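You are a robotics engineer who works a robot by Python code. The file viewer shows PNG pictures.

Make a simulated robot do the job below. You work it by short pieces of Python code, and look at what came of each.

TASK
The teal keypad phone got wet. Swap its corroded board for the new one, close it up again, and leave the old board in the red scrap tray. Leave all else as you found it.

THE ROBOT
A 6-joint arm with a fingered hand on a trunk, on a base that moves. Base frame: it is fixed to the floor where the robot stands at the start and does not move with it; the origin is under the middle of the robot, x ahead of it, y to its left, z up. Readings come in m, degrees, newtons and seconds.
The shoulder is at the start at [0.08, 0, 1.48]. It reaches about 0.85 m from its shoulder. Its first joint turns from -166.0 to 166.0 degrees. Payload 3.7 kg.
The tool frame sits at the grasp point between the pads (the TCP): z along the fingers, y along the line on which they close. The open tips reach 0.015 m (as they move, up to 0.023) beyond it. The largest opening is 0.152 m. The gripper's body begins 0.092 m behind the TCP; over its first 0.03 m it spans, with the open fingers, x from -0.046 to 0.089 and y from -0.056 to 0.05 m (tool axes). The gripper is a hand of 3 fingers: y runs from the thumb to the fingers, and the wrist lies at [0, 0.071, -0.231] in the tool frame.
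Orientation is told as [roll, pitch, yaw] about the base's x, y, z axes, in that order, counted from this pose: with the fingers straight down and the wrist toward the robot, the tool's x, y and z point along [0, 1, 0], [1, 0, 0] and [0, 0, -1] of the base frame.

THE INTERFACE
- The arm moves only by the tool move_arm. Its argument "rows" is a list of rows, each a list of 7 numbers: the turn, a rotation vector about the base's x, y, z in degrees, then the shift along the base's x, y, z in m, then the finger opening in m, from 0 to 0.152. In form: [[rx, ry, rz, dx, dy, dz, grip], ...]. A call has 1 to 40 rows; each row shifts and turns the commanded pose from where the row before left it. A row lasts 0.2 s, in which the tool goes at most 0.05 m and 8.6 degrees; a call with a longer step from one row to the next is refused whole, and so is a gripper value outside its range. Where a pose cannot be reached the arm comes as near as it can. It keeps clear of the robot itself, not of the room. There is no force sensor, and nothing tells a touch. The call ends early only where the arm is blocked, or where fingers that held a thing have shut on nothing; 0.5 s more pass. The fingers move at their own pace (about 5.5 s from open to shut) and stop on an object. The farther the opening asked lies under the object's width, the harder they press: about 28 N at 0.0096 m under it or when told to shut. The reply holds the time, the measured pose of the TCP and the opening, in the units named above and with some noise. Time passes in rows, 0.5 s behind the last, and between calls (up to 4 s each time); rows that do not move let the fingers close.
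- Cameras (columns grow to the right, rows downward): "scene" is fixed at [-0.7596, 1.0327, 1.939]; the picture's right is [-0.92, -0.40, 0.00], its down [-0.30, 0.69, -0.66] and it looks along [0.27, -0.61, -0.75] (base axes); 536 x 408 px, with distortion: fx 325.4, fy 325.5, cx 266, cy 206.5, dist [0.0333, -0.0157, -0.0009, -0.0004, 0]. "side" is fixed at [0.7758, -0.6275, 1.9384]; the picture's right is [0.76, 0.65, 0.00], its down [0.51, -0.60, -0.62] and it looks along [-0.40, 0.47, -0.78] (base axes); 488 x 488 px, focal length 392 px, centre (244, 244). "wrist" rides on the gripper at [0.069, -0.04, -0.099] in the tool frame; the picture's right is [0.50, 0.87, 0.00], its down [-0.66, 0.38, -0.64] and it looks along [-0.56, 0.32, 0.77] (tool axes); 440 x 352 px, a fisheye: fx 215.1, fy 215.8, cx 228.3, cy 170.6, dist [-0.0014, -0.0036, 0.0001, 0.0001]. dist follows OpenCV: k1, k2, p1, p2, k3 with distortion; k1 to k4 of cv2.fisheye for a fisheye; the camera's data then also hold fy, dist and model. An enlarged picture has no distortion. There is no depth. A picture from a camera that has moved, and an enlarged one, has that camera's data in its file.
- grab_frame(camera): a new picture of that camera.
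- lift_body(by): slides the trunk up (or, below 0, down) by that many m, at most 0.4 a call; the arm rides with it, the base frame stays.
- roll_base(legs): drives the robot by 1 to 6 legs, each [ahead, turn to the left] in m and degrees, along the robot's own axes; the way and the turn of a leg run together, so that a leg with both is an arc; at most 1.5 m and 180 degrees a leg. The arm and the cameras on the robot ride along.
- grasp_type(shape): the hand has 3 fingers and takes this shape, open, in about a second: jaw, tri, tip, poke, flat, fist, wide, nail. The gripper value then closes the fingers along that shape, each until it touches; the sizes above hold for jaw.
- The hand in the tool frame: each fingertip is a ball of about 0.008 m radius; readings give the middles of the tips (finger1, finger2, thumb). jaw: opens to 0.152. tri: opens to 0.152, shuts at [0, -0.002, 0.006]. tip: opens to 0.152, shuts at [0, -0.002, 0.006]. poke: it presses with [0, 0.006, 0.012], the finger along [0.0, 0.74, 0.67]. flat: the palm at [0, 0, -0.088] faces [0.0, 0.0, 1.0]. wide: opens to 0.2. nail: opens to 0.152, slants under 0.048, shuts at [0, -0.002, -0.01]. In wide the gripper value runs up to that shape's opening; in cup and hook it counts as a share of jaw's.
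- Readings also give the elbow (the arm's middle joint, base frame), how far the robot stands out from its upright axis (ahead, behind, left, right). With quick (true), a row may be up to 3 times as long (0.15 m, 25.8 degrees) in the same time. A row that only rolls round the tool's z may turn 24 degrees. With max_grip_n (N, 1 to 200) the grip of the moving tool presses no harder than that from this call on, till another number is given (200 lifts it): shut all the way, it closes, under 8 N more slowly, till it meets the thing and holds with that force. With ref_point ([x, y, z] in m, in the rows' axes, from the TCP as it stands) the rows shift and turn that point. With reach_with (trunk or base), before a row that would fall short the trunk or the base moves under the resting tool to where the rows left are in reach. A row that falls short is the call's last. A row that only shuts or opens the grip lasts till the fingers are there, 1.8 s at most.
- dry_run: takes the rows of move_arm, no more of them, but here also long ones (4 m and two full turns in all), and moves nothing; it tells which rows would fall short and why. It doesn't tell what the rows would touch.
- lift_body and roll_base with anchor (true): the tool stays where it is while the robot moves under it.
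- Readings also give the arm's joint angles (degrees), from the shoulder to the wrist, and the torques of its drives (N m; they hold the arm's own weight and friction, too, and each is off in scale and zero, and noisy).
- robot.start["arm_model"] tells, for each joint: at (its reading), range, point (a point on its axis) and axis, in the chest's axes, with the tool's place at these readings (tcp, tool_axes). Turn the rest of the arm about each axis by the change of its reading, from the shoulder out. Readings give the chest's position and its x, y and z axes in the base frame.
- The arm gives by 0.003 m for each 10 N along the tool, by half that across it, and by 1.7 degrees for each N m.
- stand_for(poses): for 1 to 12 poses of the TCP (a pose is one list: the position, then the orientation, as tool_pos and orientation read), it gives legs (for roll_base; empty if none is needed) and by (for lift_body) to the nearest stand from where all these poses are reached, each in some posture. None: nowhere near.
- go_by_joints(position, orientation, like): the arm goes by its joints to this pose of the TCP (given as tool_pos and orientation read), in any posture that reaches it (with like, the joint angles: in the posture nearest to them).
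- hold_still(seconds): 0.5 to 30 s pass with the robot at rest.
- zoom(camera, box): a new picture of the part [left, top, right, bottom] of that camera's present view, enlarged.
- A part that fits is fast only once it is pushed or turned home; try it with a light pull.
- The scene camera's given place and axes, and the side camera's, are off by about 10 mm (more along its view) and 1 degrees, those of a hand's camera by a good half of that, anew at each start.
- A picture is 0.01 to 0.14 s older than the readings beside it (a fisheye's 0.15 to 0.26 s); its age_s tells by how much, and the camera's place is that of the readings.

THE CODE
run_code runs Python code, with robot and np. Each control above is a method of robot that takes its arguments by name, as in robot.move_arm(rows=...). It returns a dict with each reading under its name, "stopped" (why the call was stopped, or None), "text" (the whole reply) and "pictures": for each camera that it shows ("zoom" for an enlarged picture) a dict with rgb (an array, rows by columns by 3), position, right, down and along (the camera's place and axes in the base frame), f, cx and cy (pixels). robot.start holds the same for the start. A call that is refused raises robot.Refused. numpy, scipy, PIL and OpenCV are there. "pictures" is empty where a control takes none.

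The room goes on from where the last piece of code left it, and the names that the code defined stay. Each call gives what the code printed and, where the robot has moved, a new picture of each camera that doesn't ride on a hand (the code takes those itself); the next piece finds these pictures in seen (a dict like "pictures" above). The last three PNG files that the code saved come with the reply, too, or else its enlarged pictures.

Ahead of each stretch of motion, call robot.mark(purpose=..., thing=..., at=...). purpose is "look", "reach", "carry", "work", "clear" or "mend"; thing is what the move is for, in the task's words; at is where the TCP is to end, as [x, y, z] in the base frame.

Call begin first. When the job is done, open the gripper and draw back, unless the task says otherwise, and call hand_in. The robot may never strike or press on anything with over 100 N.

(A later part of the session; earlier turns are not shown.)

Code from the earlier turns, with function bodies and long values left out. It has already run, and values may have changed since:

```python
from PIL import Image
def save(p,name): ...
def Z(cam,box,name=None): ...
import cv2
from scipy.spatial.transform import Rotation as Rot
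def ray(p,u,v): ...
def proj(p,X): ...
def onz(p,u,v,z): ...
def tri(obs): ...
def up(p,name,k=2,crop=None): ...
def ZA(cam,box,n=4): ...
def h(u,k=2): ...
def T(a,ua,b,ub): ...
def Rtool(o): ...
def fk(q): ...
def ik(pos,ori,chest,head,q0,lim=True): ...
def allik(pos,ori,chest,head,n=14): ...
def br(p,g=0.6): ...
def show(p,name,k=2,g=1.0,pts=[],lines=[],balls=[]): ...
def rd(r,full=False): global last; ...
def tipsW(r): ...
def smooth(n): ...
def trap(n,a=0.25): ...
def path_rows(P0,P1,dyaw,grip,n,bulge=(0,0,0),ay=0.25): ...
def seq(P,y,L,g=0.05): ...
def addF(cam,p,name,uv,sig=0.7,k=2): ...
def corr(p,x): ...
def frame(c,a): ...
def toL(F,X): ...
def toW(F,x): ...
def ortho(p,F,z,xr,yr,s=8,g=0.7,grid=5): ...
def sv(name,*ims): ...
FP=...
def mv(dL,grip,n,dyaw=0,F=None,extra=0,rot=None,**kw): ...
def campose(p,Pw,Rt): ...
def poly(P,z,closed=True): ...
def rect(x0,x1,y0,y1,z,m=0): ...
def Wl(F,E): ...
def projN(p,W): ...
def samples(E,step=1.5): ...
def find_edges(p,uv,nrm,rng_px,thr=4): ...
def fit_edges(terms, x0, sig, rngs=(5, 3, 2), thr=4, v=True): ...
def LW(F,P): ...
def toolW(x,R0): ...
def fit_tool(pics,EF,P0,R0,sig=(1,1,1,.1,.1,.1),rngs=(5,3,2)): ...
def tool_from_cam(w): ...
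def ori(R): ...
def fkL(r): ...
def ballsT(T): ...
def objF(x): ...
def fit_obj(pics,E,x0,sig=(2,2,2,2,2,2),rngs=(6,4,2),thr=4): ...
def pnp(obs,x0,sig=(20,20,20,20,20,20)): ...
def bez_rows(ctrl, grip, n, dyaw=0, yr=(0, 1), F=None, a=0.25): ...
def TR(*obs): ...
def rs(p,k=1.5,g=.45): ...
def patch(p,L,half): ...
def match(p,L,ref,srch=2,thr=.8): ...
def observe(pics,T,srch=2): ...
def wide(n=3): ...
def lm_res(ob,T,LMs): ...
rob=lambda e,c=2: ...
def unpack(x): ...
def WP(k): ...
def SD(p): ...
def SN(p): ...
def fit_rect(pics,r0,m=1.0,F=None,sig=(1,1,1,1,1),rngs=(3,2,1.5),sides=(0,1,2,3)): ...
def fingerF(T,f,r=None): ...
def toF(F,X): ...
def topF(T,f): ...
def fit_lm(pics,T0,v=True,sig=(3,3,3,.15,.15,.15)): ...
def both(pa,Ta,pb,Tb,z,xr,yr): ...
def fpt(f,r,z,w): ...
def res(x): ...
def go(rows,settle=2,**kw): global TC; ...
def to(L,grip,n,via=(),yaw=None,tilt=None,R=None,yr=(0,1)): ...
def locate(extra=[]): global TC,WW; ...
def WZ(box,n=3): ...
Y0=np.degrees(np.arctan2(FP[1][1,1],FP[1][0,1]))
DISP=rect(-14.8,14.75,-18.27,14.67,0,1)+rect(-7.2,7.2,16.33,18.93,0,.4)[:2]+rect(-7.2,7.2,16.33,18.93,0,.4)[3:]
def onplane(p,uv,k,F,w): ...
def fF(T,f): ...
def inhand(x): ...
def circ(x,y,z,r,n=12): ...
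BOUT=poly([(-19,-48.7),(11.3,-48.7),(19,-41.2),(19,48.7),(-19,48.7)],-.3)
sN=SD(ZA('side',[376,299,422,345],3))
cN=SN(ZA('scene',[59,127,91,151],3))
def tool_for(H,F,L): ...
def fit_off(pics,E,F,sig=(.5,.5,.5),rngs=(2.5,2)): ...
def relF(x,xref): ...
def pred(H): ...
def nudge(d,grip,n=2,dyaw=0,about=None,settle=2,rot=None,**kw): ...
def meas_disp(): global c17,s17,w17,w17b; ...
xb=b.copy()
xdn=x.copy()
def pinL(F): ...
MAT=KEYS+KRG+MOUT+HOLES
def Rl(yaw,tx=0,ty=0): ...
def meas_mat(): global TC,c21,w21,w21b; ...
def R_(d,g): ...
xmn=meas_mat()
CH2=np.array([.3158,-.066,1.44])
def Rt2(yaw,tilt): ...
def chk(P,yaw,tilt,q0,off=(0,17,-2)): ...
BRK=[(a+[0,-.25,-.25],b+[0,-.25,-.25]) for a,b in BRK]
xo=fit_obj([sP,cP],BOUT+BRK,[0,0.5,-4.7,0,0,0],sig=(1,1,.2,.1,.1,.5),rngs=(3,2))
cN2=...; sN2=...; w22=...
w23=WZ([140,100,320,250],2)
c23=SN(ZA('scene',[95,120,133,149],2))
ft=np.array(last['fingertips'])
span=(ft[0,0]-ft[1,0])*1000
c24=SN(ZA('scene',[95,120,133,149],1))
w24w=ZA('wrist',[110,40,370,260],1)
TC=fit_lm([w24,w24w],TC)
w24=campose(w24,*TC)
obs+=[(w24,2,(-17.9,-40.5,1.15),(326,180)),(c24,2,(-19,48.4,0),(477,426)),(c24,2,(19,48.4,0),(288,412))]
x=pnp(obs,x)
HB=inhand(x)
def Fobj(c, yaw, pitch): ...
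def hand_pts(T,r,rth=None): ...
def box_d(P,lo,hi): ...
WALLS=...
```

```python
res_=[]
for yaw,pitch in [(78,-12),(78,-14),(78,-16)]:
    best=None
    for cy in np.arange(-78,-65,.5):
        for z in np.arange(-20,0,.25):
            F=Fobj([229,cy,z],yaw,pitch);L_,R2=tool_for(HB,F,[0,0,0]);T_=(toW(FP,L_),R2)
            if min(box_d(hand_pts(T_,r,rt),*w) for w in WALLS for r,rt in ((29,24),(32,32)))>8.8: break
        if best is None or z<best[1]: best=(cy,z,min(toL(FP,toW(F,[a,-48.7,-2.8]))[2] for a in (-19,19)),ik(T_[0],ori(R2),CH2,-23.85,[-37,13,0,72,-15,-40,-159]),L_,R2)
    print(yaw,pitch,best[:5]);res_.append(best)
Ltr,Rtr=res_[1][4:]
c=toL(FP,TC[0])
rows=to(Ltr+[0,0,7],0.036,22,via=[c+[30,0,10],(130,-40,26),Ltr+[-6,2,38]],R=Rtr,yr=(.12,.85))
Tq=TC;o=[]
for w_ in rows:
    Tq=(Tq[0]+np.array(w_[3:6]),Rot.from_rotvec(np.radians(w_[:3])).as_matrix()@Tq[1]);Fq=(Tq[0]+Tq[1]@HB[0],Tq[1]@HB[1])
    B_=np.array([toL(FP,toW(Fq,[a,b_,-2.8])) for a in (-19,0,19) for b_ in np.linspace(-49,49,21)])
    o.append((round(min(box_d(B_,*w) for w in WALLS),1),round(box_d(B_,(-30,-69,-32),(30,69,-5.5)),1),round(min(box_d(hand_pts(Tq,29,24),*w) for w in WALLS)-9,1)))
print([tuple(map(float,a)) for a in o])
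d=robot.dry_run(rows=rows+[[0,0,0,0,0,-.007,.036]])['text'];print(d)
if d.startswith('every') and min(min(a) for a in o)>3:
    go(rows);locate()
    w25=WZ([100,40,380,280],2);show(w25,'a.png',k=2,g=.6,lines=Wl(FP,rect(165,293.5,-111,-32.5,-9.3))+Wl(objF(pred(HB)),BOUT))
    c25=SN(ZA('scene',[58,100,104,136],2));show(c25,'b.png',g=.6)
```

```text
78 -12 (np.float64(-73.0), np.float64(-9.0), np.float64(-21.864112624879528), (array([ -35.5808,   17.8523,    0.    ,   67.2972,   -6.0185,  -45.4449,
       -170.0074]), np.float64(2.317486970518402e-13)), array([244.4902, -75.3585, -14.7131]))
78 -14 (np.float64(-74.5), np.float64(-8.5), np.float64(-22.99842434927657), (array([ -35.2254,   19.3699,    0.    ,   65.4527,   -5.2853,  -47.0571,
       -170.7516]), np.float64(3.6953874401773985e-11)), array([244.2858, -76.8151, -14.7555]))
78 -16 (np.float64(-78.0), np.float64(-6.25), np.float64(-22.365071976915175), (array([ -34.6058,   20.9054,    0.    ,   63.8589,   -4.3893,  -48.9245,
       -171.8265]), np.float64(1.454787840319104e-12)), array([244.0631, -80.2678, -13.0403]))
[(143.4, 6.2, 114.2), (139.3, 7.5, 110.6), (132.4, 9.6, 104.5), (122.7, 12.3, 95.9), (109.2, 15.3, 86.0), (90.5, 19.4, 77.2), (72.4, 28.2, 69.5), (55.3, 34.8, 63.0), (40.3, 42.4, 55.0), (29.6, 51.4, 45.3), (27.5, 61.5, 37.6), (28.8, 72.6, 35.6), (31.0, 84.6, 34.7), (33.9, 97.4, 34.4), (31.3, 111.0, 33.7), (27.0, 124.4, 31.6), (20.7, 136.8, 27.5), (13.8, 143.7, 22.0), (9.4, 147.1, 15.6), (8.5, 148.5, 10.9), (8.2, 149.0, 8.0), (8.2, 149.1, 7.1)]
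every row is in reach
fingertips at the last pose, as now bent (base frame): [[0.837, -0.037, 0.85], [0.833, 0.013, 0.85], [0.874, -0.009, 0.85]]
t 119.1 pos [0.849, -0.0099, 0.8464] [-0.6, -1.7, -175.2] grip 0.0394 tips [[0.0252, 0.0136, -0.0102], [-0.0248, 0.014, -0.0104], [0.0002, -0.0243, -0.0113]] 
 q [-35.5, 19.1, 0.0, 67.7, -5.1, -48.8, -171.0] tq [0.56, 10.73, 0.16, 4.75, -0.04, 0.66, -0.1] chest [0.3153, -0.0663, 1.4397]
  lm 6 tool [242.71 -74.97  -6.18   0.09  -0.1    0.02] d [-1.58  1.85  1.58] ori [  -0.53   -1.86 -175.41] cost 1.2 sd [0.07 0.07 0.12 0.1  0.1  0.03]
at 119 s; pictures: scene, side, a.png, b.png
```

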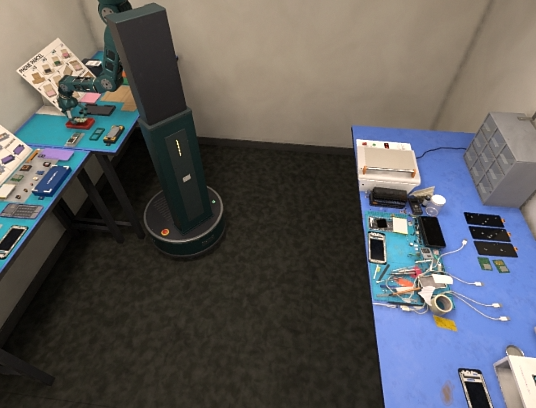

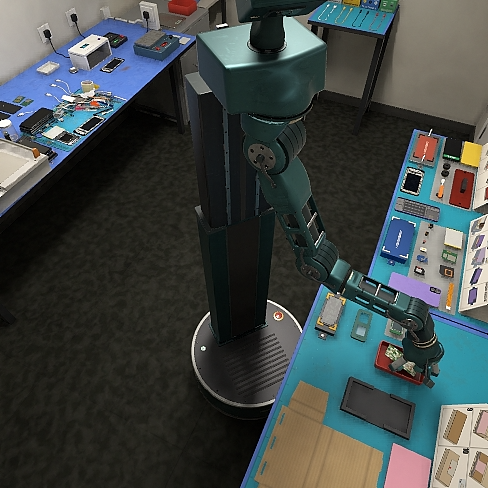

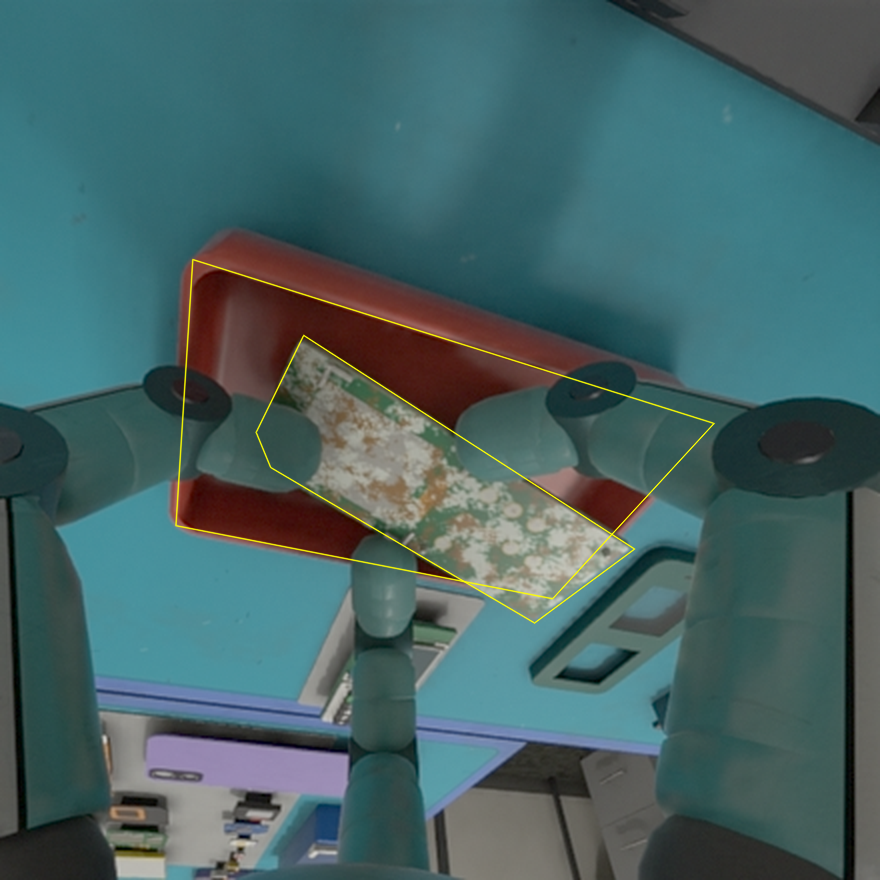

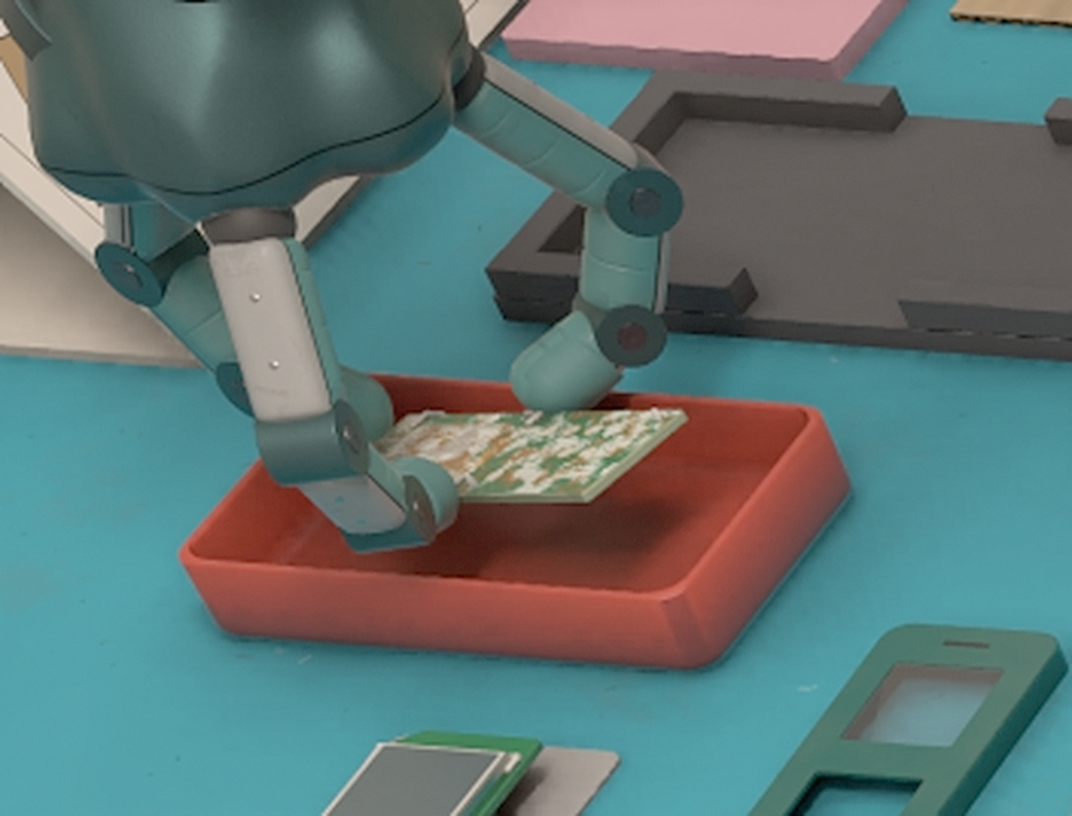

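```python
tgt=np.array([242.7,-76.2,-14.9])
print(min(box_d(hand_pts((toW(FP,tgt),TC[1]),r,rt),*w) for w in WALLS for r,rt in ((29,24),(32,32))))
go(to(tgt,0.036,4),settle=0)
robot.mark(purpose='clear',thing="corroded old board",at=toW(FP,tgt+[0,0,25]).tolist())
go([R_([0,0,0],.048)],settle=2)
locate()
w26=WZ([100,40,380,280],2);show(w26,'a.png',k=2,g=.6,lines=Wl(FP,rect(165,293.5,-111,-32.5,-9.3)))
sP=SD(ZA('side',[303,285,361,343],4));cP=SN(ZA('scene',[95,120,133,149],4));show(sP,'b.png',g=.6);show(cP,'c.png',g=.55)
```

```text
8.932503576290829
t 120.4 pos [0.849, -0.0111, 0.8388] [-0.6, -1.6, -175.2] grip 0.0394 tips [[0.0252, 0.0136, -0.0102], [-0.0248, 0.014, -0.0104], [0.0002, -0.0243, -0.0113]] 
 q [-35.4, 19.5, 0.0, 65.1, -5.2, -46.5, -170.8] tq [0.56, 10.55, 0.2, 4.86, 0.0, 0.55, -0.12] chest [0.3152, -0.0662, 1.4397]
t 121.8 pos [0.8485, -0.0113, 0.8391] [-0.6, -1.6, -175.2] grip 0.0484 tips [[0.0278, 0.0155, -0.0111], [-0.0282, 0.0164, -0.0106], [-0.0004, -0.0324, -0.01]] 
 q [-35.4, 19.4, 0.0, 65.4, -5.2, -46.7, -170.9] tq [0.46, 10.19, 0.26, 4.47, -0.03, 0.55, -0.06] chest [0.3153, -0.0662, 1.4397]
  lm 16 tool [242.08 -76.43 -15.11   0.04  -0.09  -0.  ] d [-0.62 -0.23 -0.21] ori [  -0.59   -1.79 -175.41] cost 0.8 sd [0.05 0.05 0.08 0.03 0.03 0.02]
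at 122 s; pictures: scene, side, a.png, b.png, c.png
```

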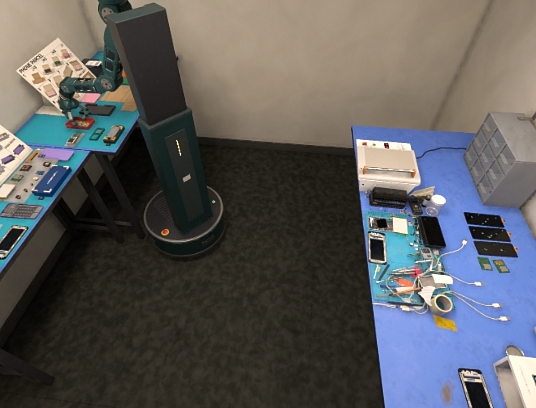

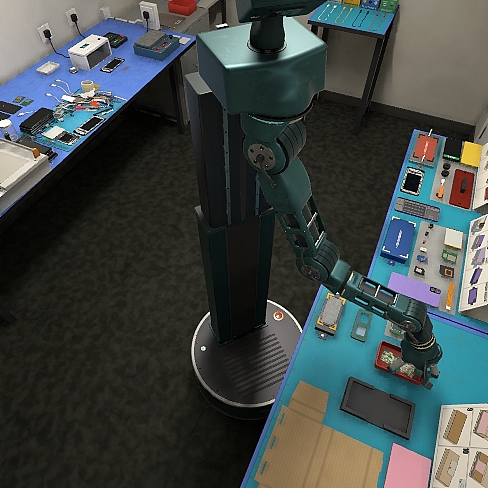

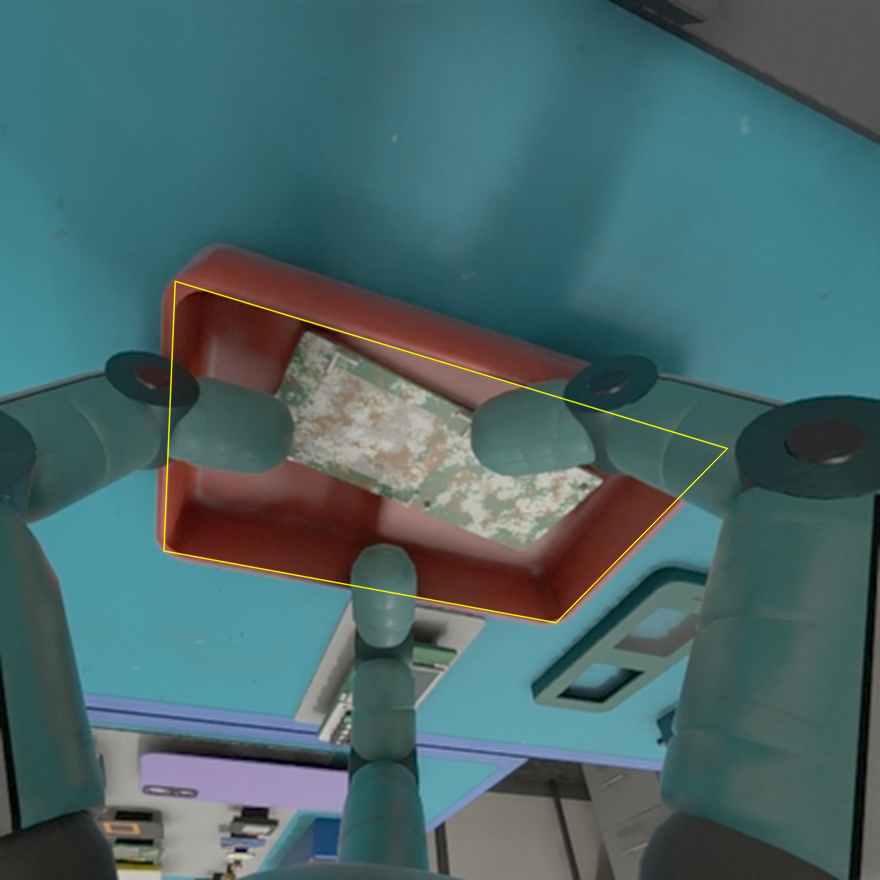

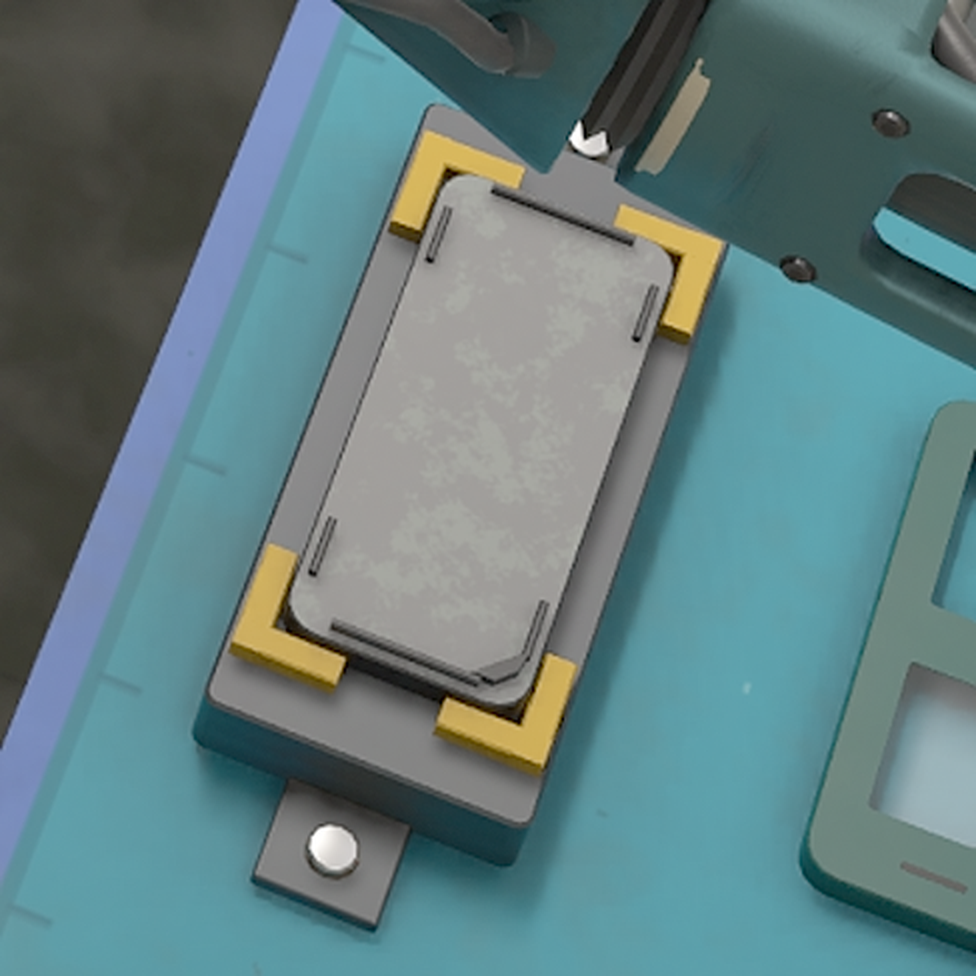

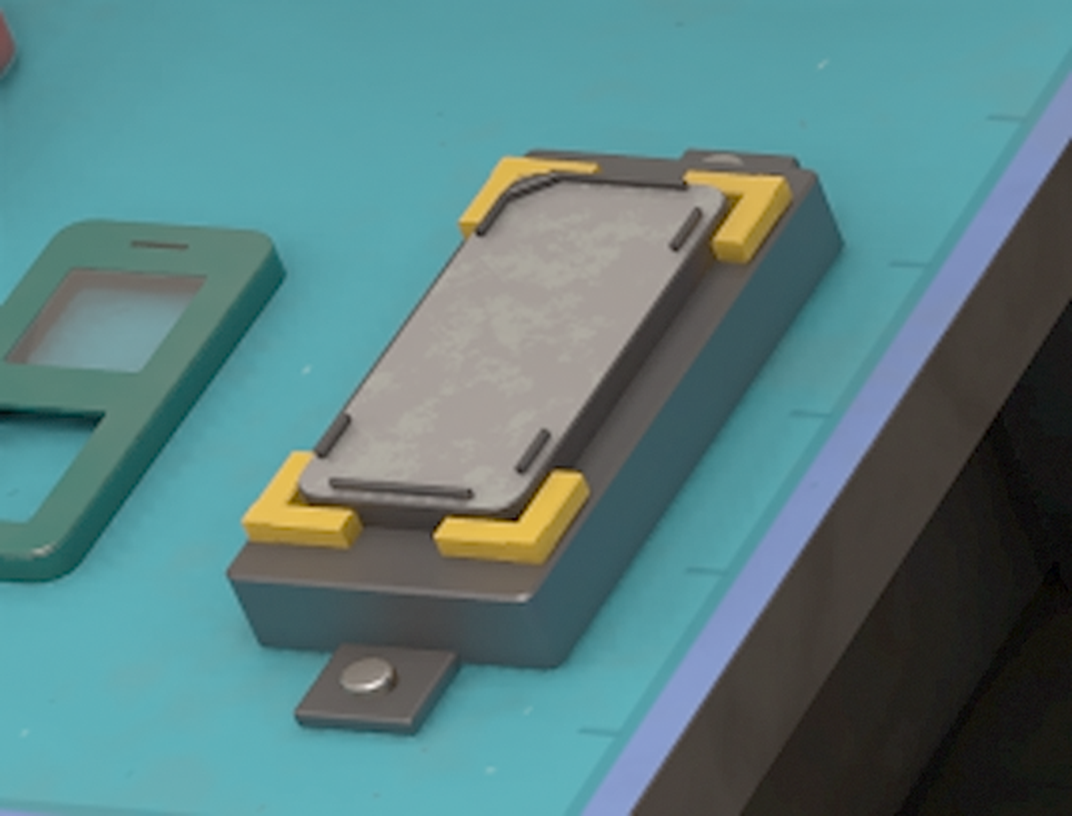

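```python
RIB=[]
for s_ in (1,-1):
    RIB+=rect(s_*20.1-.75,s_*20.1+.75,30.3,42.3,-6.4)+rect(s_*20.1-.75,s_*20.1+.75,-41.3,-29.3,-6.4)+rect(-14,14,s_*49.8-.75,s_*49.8+.75,-6.4)
sv('b.png',ortho(sP,FP,-5.7,(-26,26),(-56,56),10,grid=2),ortho(cP,FP,-5.7,(-26,26),(-56,56),10,grid=2))
xdn=fit_obj([sN2,cN2],DISP,xdn,sig=(1,1,.2,.1,.1,.5),rngs=(3,2));xmn=fit_obj([sN2,cN2],MAT,xmn*[1,1,1,0,0,1],sig=(1,1,.2,.1,.1,.5),rngs=(3,2))
xb_old=fit_obj([sN,cN],BOUT+BRK,xb,sig=(1,1,.05,.05,.05,.5),rngs=(3,2));xb2=fit_obj([sN2,cN2],BOUT+BRK,xb,sig=(1,1,.05,.05,.05,.5),rngs=(3,2))
xb=xb2*[1,1,1,0,0,1]
def moveE(E,x,xref):
    A,B=objF(x),objF(xref);return [(toL(B,toW(A,a)),toL(B,toW(A,b))) for a,b in E]
STK=moveE(DISP,xdn,xb)+moveE(MAT,xmn,xb);print(relF(xdn,xb),relF(xmn,xb))
Rb=Rl(Y0+xb[5],-9)
Ln=toL(FP,toW(objF(xb),[0,1.0,0]))-FP[1].T@Rb@np.array([0,17.3,-2.0]);Ln[2]=-21.05;print(Ln)
c=toL(FP,TC[0])
rows=to(Ln+[-0.3,2.0,6.5],0.048,18,via=[c+[0,0,30],(215,0,14),Ln+[0,0,30]],R=Rb,yr=(.12,.88))
d=robot.dry_run(rows=rows+[[0,0,0,0,0,-.0075,.048]])['text'];print(d,np.abs(np.array(rows)).max(0))
if d.startswith('every'):
    robot.mark(purpose='reach',thing="new board",at=toW(FP,Ln).tolist())
    go(rows);locate()
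    w27=WZ([130,80,340,260],2);show(w27,'a.png',k=2.5,g=.55,lines=Wl(objF(xb),BOUT))
```

```text
n [129, 128] med px 0.19 sd [0.05 0.06 0.06 0.09 0.09 0.22]
  obj [198.85  41.74 -16.61   0.06  -0.04  -0.05]
  n [421, 376] med px 0.48 sd [0.04 0.04 0.04 0.09 0.09 0.14]
  obj [199.03  86.73 -19.88  -0.1   -0.03   0.14]
  n [344, 332] med px 0.52 sd [0.03 0.06 0.04 0.04 0.05 0.06]
  obj [199.19  61.52 -19.51  -0.03  -0.01  -0.13]
  n [282, 331] med px 0.61 sd [0.03 0.06 0.04 0.04 0.05 0.07]
  obj [198.99  61.66 -19.44  -0.03  -0.03   0.05]
[ -0.16 -19.92   2.83   0.06  -0.04  -0.1 ] [ 0.06 25.08 -0.44 -0.1  -0.03  0.09]
[199.004   45.2568 -21.05  ]
every row is in reach
fingertips at the last pose, as now bent (base frame): [[0.741, 0.103, 0.838], [0.795, 0.119, 0.838], [0.782, 0.066, 0.846]] [0.693  0.8981 7.5684 0.008  0.0111 0.0075 0.048 ]
t 125.9 pos [0.7723, 0.0941, 0.838] [0.5, 9.0, 106.8] grip 0.0487 tips [[0.0278, 0.0155, -0.0111], [-0.0282, 0.0164, -0.0106], [-0.0004, -0.0324, -0.01]] 
 q [-63.7, 36.3, 0.0, 31.9, -43.9, -91.9, -59.0] tq [0.16, 13.21, 0.62, 3.36, -0.51, -0.29, -0.11] chest [0.3152, -0.0663, 1.4397]
  lm 11 tool [199.03  44.69 -14.77   0.1    0.19   0.06] d [ 0.33 -2.57 -0.22] ori [  0.2   8.9 106.5] cost 2.9 sd [0.06 0.07 0.12 0.12 0.09 0.04]
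at 126 s; pictures: scene, side, b.png, a.png
```

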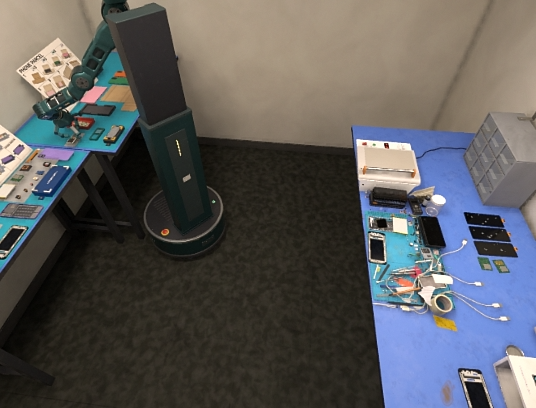

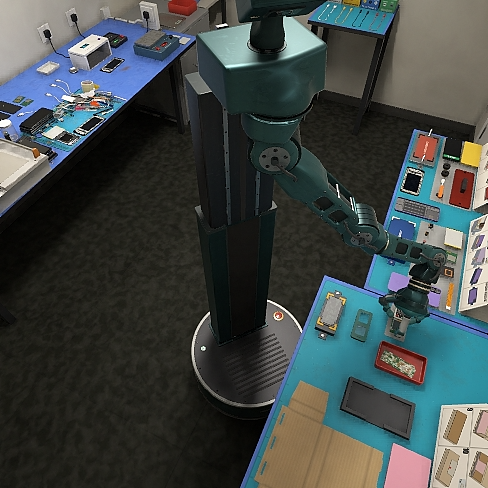

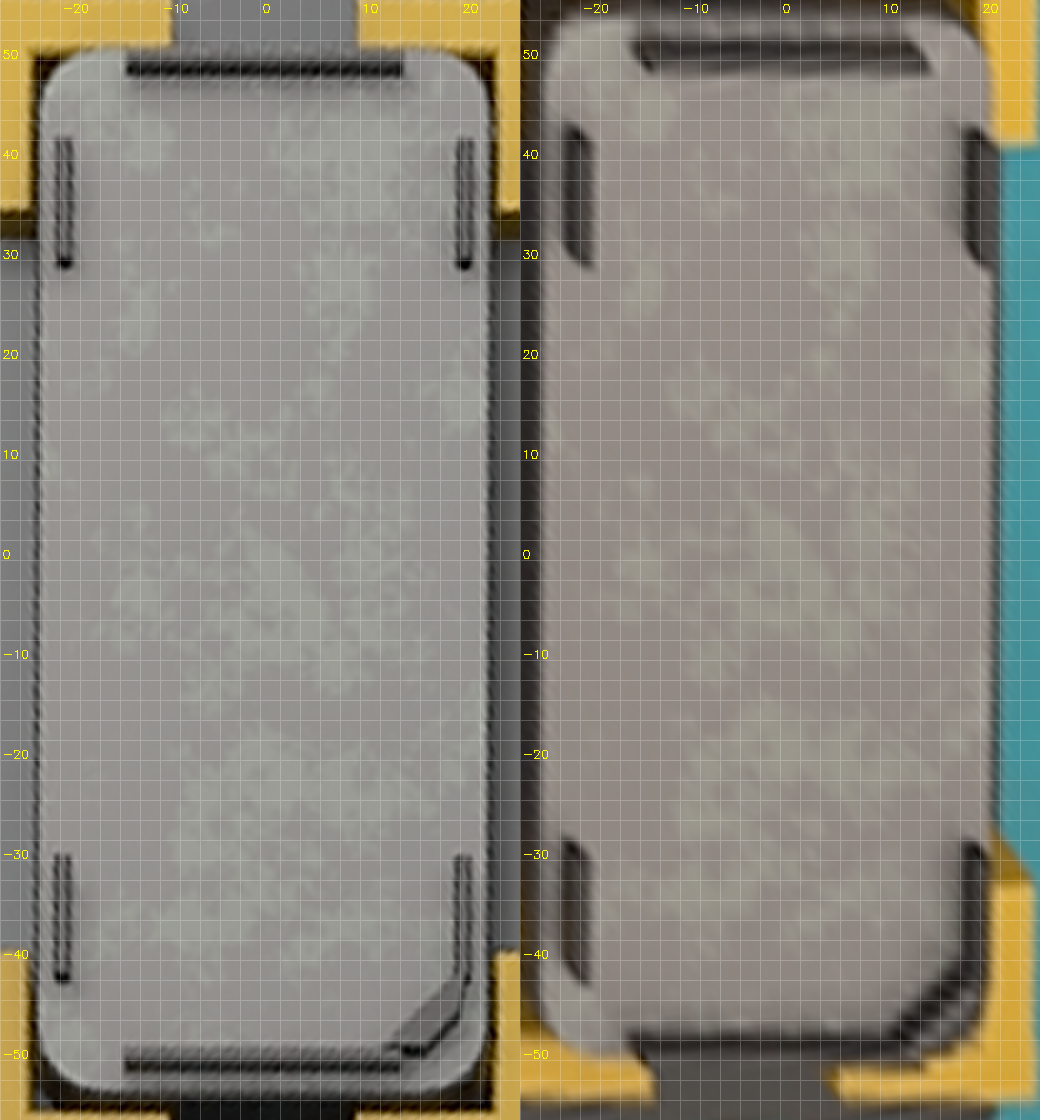

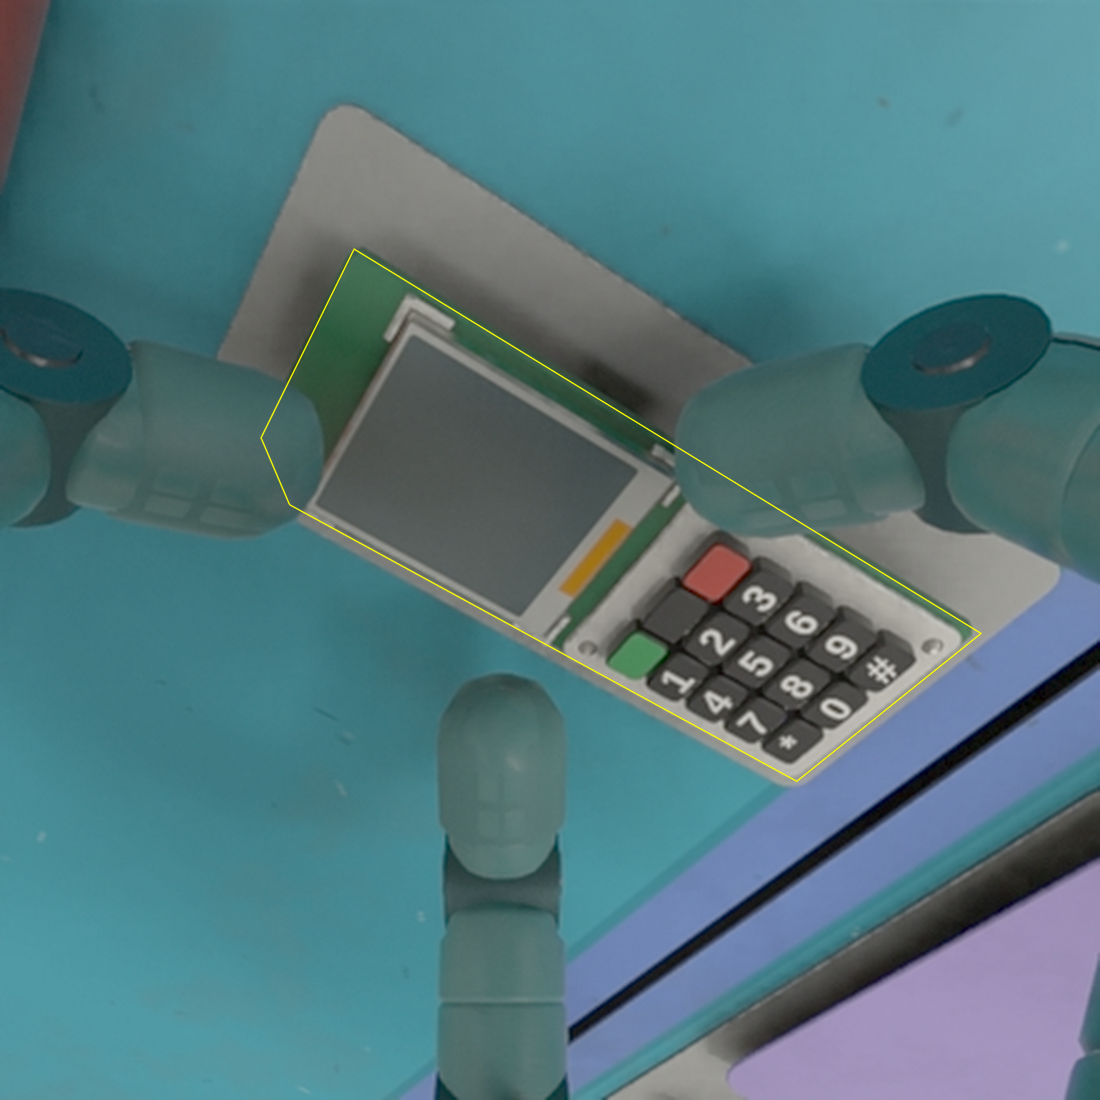

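```python
Ln[2]=-21.4
go(to(Ln,0.048,3));locate()
w28=WZ([140,100,320,250],2);c28=SN(ZA('scene',[55,120,95,150],2))
x=fit_obj([w28,c28],STK,xb,sig=(1,1,.5,.5,.5,1),rngs=(3,2));print(relF(x,xb))
g=lambda p:br(p,.5)['rgb'].mean(2)
Image.fromarray(cv2.resize(np.stack([g(w22),g(w28),g(w28)],-1).astype(np.uint8),None,fx=2.5,fy=2.5,interpolation=cv2.INTER_CUBIC)).save('a.png');show(c28,'b.png',g=.55)
```

```text
t 127.0 pos [0.7728, 0.0939, 0.8325] [0.5, 9.0, 106.8] grip 0.0487 tips [[0.0278, 0.0155, -0.0111], [-0.0282, 0.0164, -0.0106], [-0.0004, -0.0324, -0.01]] 
 q [-63.8, 38.8, 0.0, 25.1, -43.8, -88.8, -56.0] tq [0.76, 13.31, 0.39, 2.96, -0.52, -0.41, -0.12] chest [0.3153, -0.0661, 1.4397]
  lm 11 tool [198.81  45.46 -21.66   0.02   0.11   0.06] d [-0.19  0.2  -0.26] ori [  0.31   8.88 106.58] cost 2.3 sd [0.05 0.06 0.12 0.12 0.08 0.04]
  n [526, 463] med px 0.29 sd [0.05 0.03 0.06 0.11 0.15 0.1 ]
  obj [198.88  61.62 -19.26  -0.23  -0.1   -0.02]
[-0.11 -0.04  0.18 -0.23 -0.1  -0.07]
at 127 s; pictures: scene, side, a.png, b.png
```

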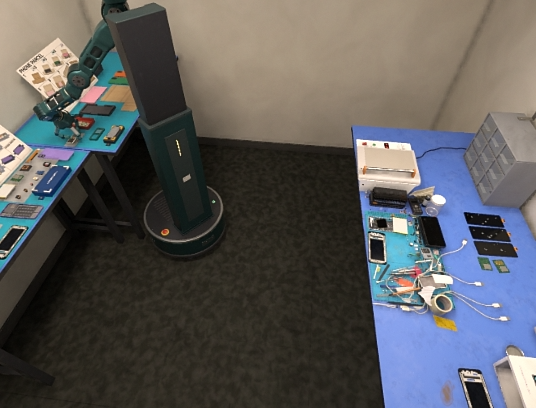

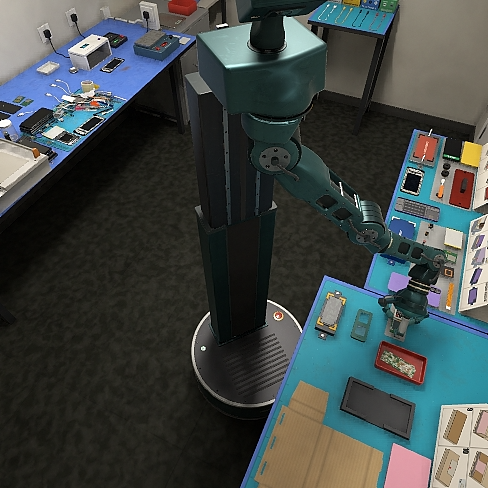

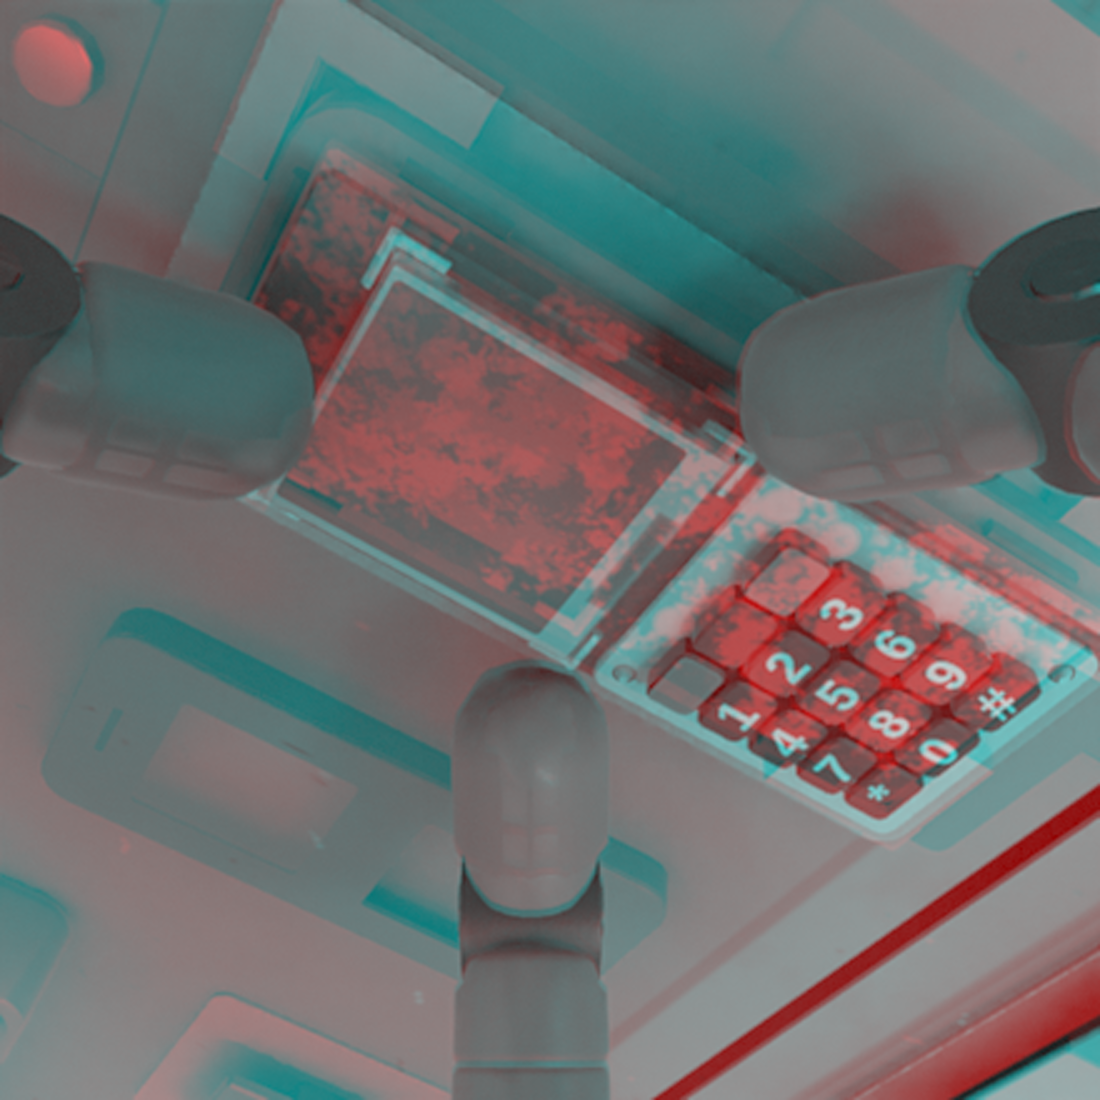

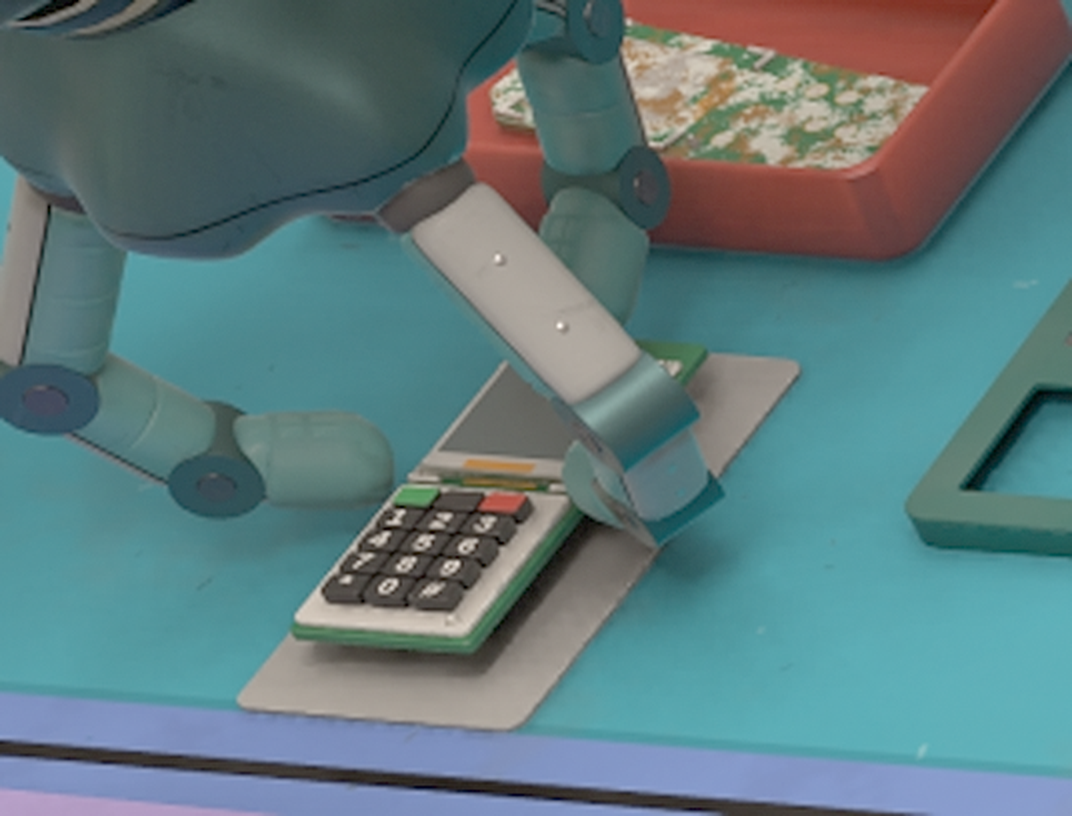

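```python
go([R_([0,0,0],.036)],max_grip_n=5,settle=1)
ft=np.array(last['fingertips']);span=(ft[0,0]-ft[1,0])*1000;print('span',span)
w29=WZ([140,100,320,250],1);c29=SN(ZA('scene',[55,120,95,150],1))
x=fit_obj([w29,c29],STK,xb+[0,0,.5,1,0,0],sig=(1,1,1,2,2,1),rngs=(8,5,3,2));print(relF(x,xb));HS=inhand(x)
if span>48 and abs(x[3])<5:
    robot.mark(purpose='carry',thing="new board with display and key mat, into the phone",at=toW(FP,[0,-16,-7]).tolist())
    go(to(toL(FP,TC[0])+[0,0,8],0.036,4),settle=2)
    w29=WZ([140,100,320,250],1);c29=SN(ZA('scene',[55,120,95,150],1));ws=[ZA('wrist',b_,1) for b_ in ([150,20,310,140],[140,130,260,250],[200,150,330,270])]
    TC=fit_lm([w29]+ws,TC);w29=campose(w29,*TC)
    x=fit_obj([w29,c29],STK,pred(HS),sig=(1,1,1,2,2,1),rngs=(8,5,3,2));print(relF(x,xb))
show(w29,'a.png',k=2.5,g=.55,lines=Wl(objF(x),BOUT+STK));show(c29,'b.png',g=.55)
```

```text
t 132.4 pos [0.7728, 0.0938, 0.8322] [0.5, 9.0, 106.8] grip 0.0411 tips [[0.0257, 0.0147, -0.0103], [-0.0256, 0.0152, -0.0103], [-0.0002, -0.0253, -0.0114]] 
 q [-63.7, 38.9, 0.0, 24.7, -43.8, -88.7, -55.9] tq [0.52, 13.66, 0.54, 2.89, -0.49, -0.38, -0.12] chest [0.3154, -0.0661, 1.4397]
span 51.3
  n [496, 448] med px 0.34 sd [0.06 0.03 0.07 0.12 0.16 0.11]
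  obj [198.07  61.69 -19.01  -0.55   0.5   -0.2 ]
[-0.92  0.03  0.43 -0.55  0.5  -0.25]
t 133.7 pos [0.7727, 0.0961, 0.8394] [0.5, 9.0, 106.8] grip 0.0411 tips [[0.0257, 0.0147, -0.0103], [-0.0256, 0.0152, -0.0103], [-0.0002, -0.0253, -0.0114]] 
 q [-63.8, 36.5, 0.0, 31.7, -43.8, -92.0, -59.0] tq [0.45, 13.51, 0.45, 2.93, -0.56, -0.3, -0.07] chest [0.3154, -0.0661, 1.4397]
  lm 8 tool [199.63  45.6  -14.01   0.01  -0.03   0.01] d [ 0.82  0.14 -0.34] ori [  0.28   8.87 106.58] cost 0.3 sd [0.08 0.08 0.21 0.13 0.12 0.04]
  n [495, 476] med px 0.35 sd [0.06 0.03 0.06 0.12 0.16 0.1 ]
  obj [198.93  61.85 -11.49  -0.18   0.36  -0.11]
[-0.06  0.2   7.95 -0.18  0.36 -0.16]
at 134 s; pictures: scene, side, a.png, b.png
```

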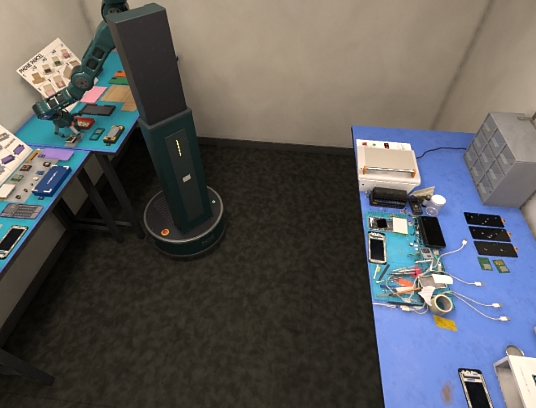

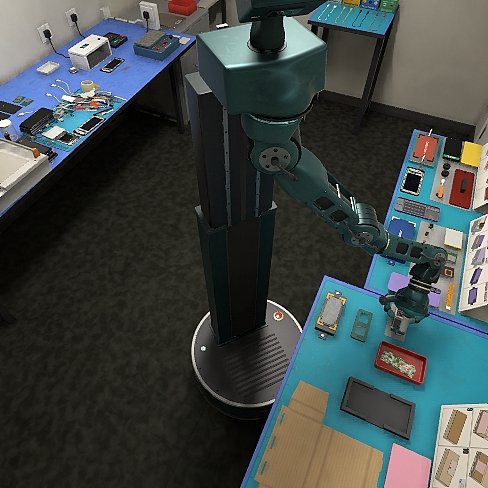

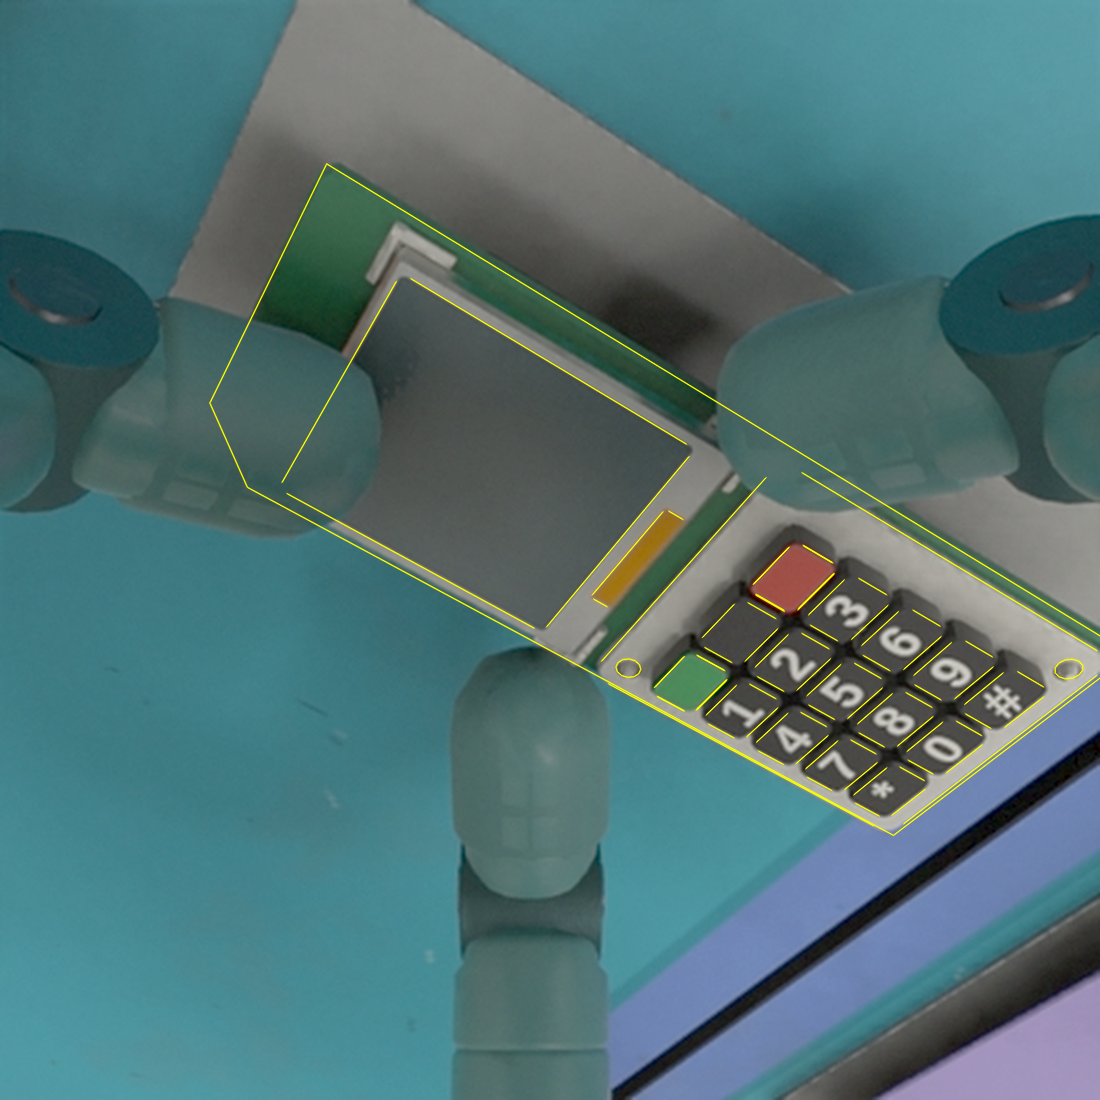

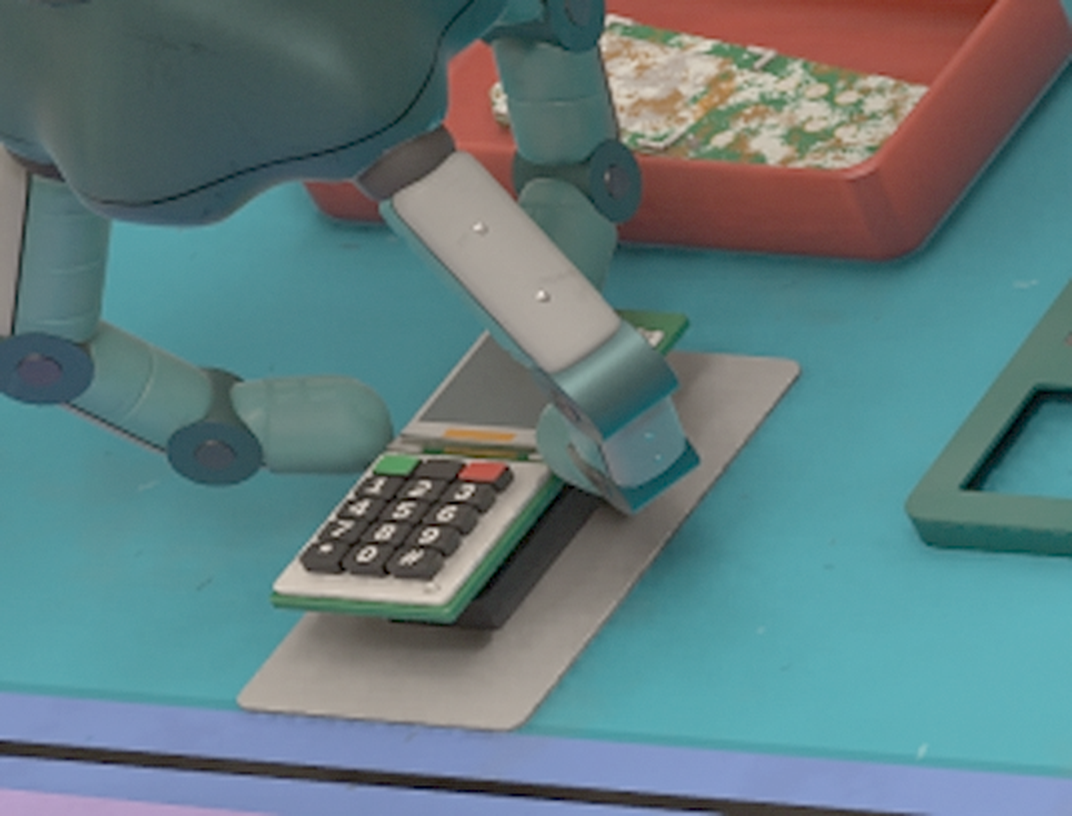

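```python
HS=inhand(x);XS_=np.array([0.25,0.3,-4.6,0,0,-0.1])
Lt,Rt_=tool_for(HS,objF(XS_),[0,0,0]);print(Lt,ori(Rt_))
c=toL(FP,TC[0])
rows=to(Lt+[-1.7,-0.8,7],0.036,20,via=[c+[-2,0,22],(100,14,10),Lt+[8,0,20]],R=Rt_,yr=(.15,.85))
d=robot.dry_run(rows=rows)['text'];print(d)
def meas_stk(n=1):
    global w30,w30b,c30,TC
    ws=[ZA('wrist',b_,n) for b_ in ([130,70,350,260],[150,20,310,140],[140,130,260,250],[200,150,330,270])];w30b=ZA('wrist',[170,80,290,200],n)
    c30=SN(ZA('scene',[95,120,133,149],n))
    TC=fit_lm(ws,TC);w30=campose(ws[0],*TC);w30b=campose(w30b,*TC)
    x=fit_obj([w30,w30b,campose(ws[3],*TC),c30],STK,pred(HS),sig=(1,1,1,1,1,1),rngs=(5,3,2));print('rel',relF(x,XS_),relF(pred(HS),XS_));return x
if d.startswith('every'):
    go(rows);x=meas_stk()
    show(w30,'a.png',k=2.5,g=.55,lines=Wl(objF(x),BOUT));show(c30,'b.png',g=.55)
```

```text
[  0.9708 -15.9481  -7.1639] [ -0.0833   8.689  106.5363]
every row is in reach
fingertips at the last pose, as now bent (base frame): [[0.568, -0.013, 0.861], [0.618, 0.002, 0.861], [0.605, -0.044, 0.868]]
t 138.2 pos [0.5974, -0.0209, 0.8538] [-0.3, 9.0, 106.8] grip 0.0411 tips [[0.0257, 0.0147, -0.0103], [-0.0256, 0.0152, -0.0103], [-0.0002, -0.0253, -0.0114]] 
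 q [-69.2, -7.7, 0.0, 99.6, -45.8, -112.3, -71.6] tq [0.01, 3.6, 0.45, 3.57, -0.58, -0.15, -0.08] chest [0.3153, -0.0662, 1.4397]
  lm 8 tool [  0.43 -15.53   0.42   0.02  -0.2    0.04] d [1.16 1.21 0.58] ori [ -0.28   8.67 106.55] cost 1.5 sd [0.07 0.07 0.19 0.06 0.07 0.03]
  n [529, 259, 447, 464] med px 0.3 sd [0.04 0.03 0.05 0.08 0.11 0.06]
  obj [ 0.09  1.01  2.41  0.4  -0.23 -0.03]
rel [-0.16  0.71  7.01  0.4  -0.23  0.07] [-0.57  0.41  7.58  0.02 -0.2   0.04]
at 138 s; pictures: scene, side, a.png, b.png
```

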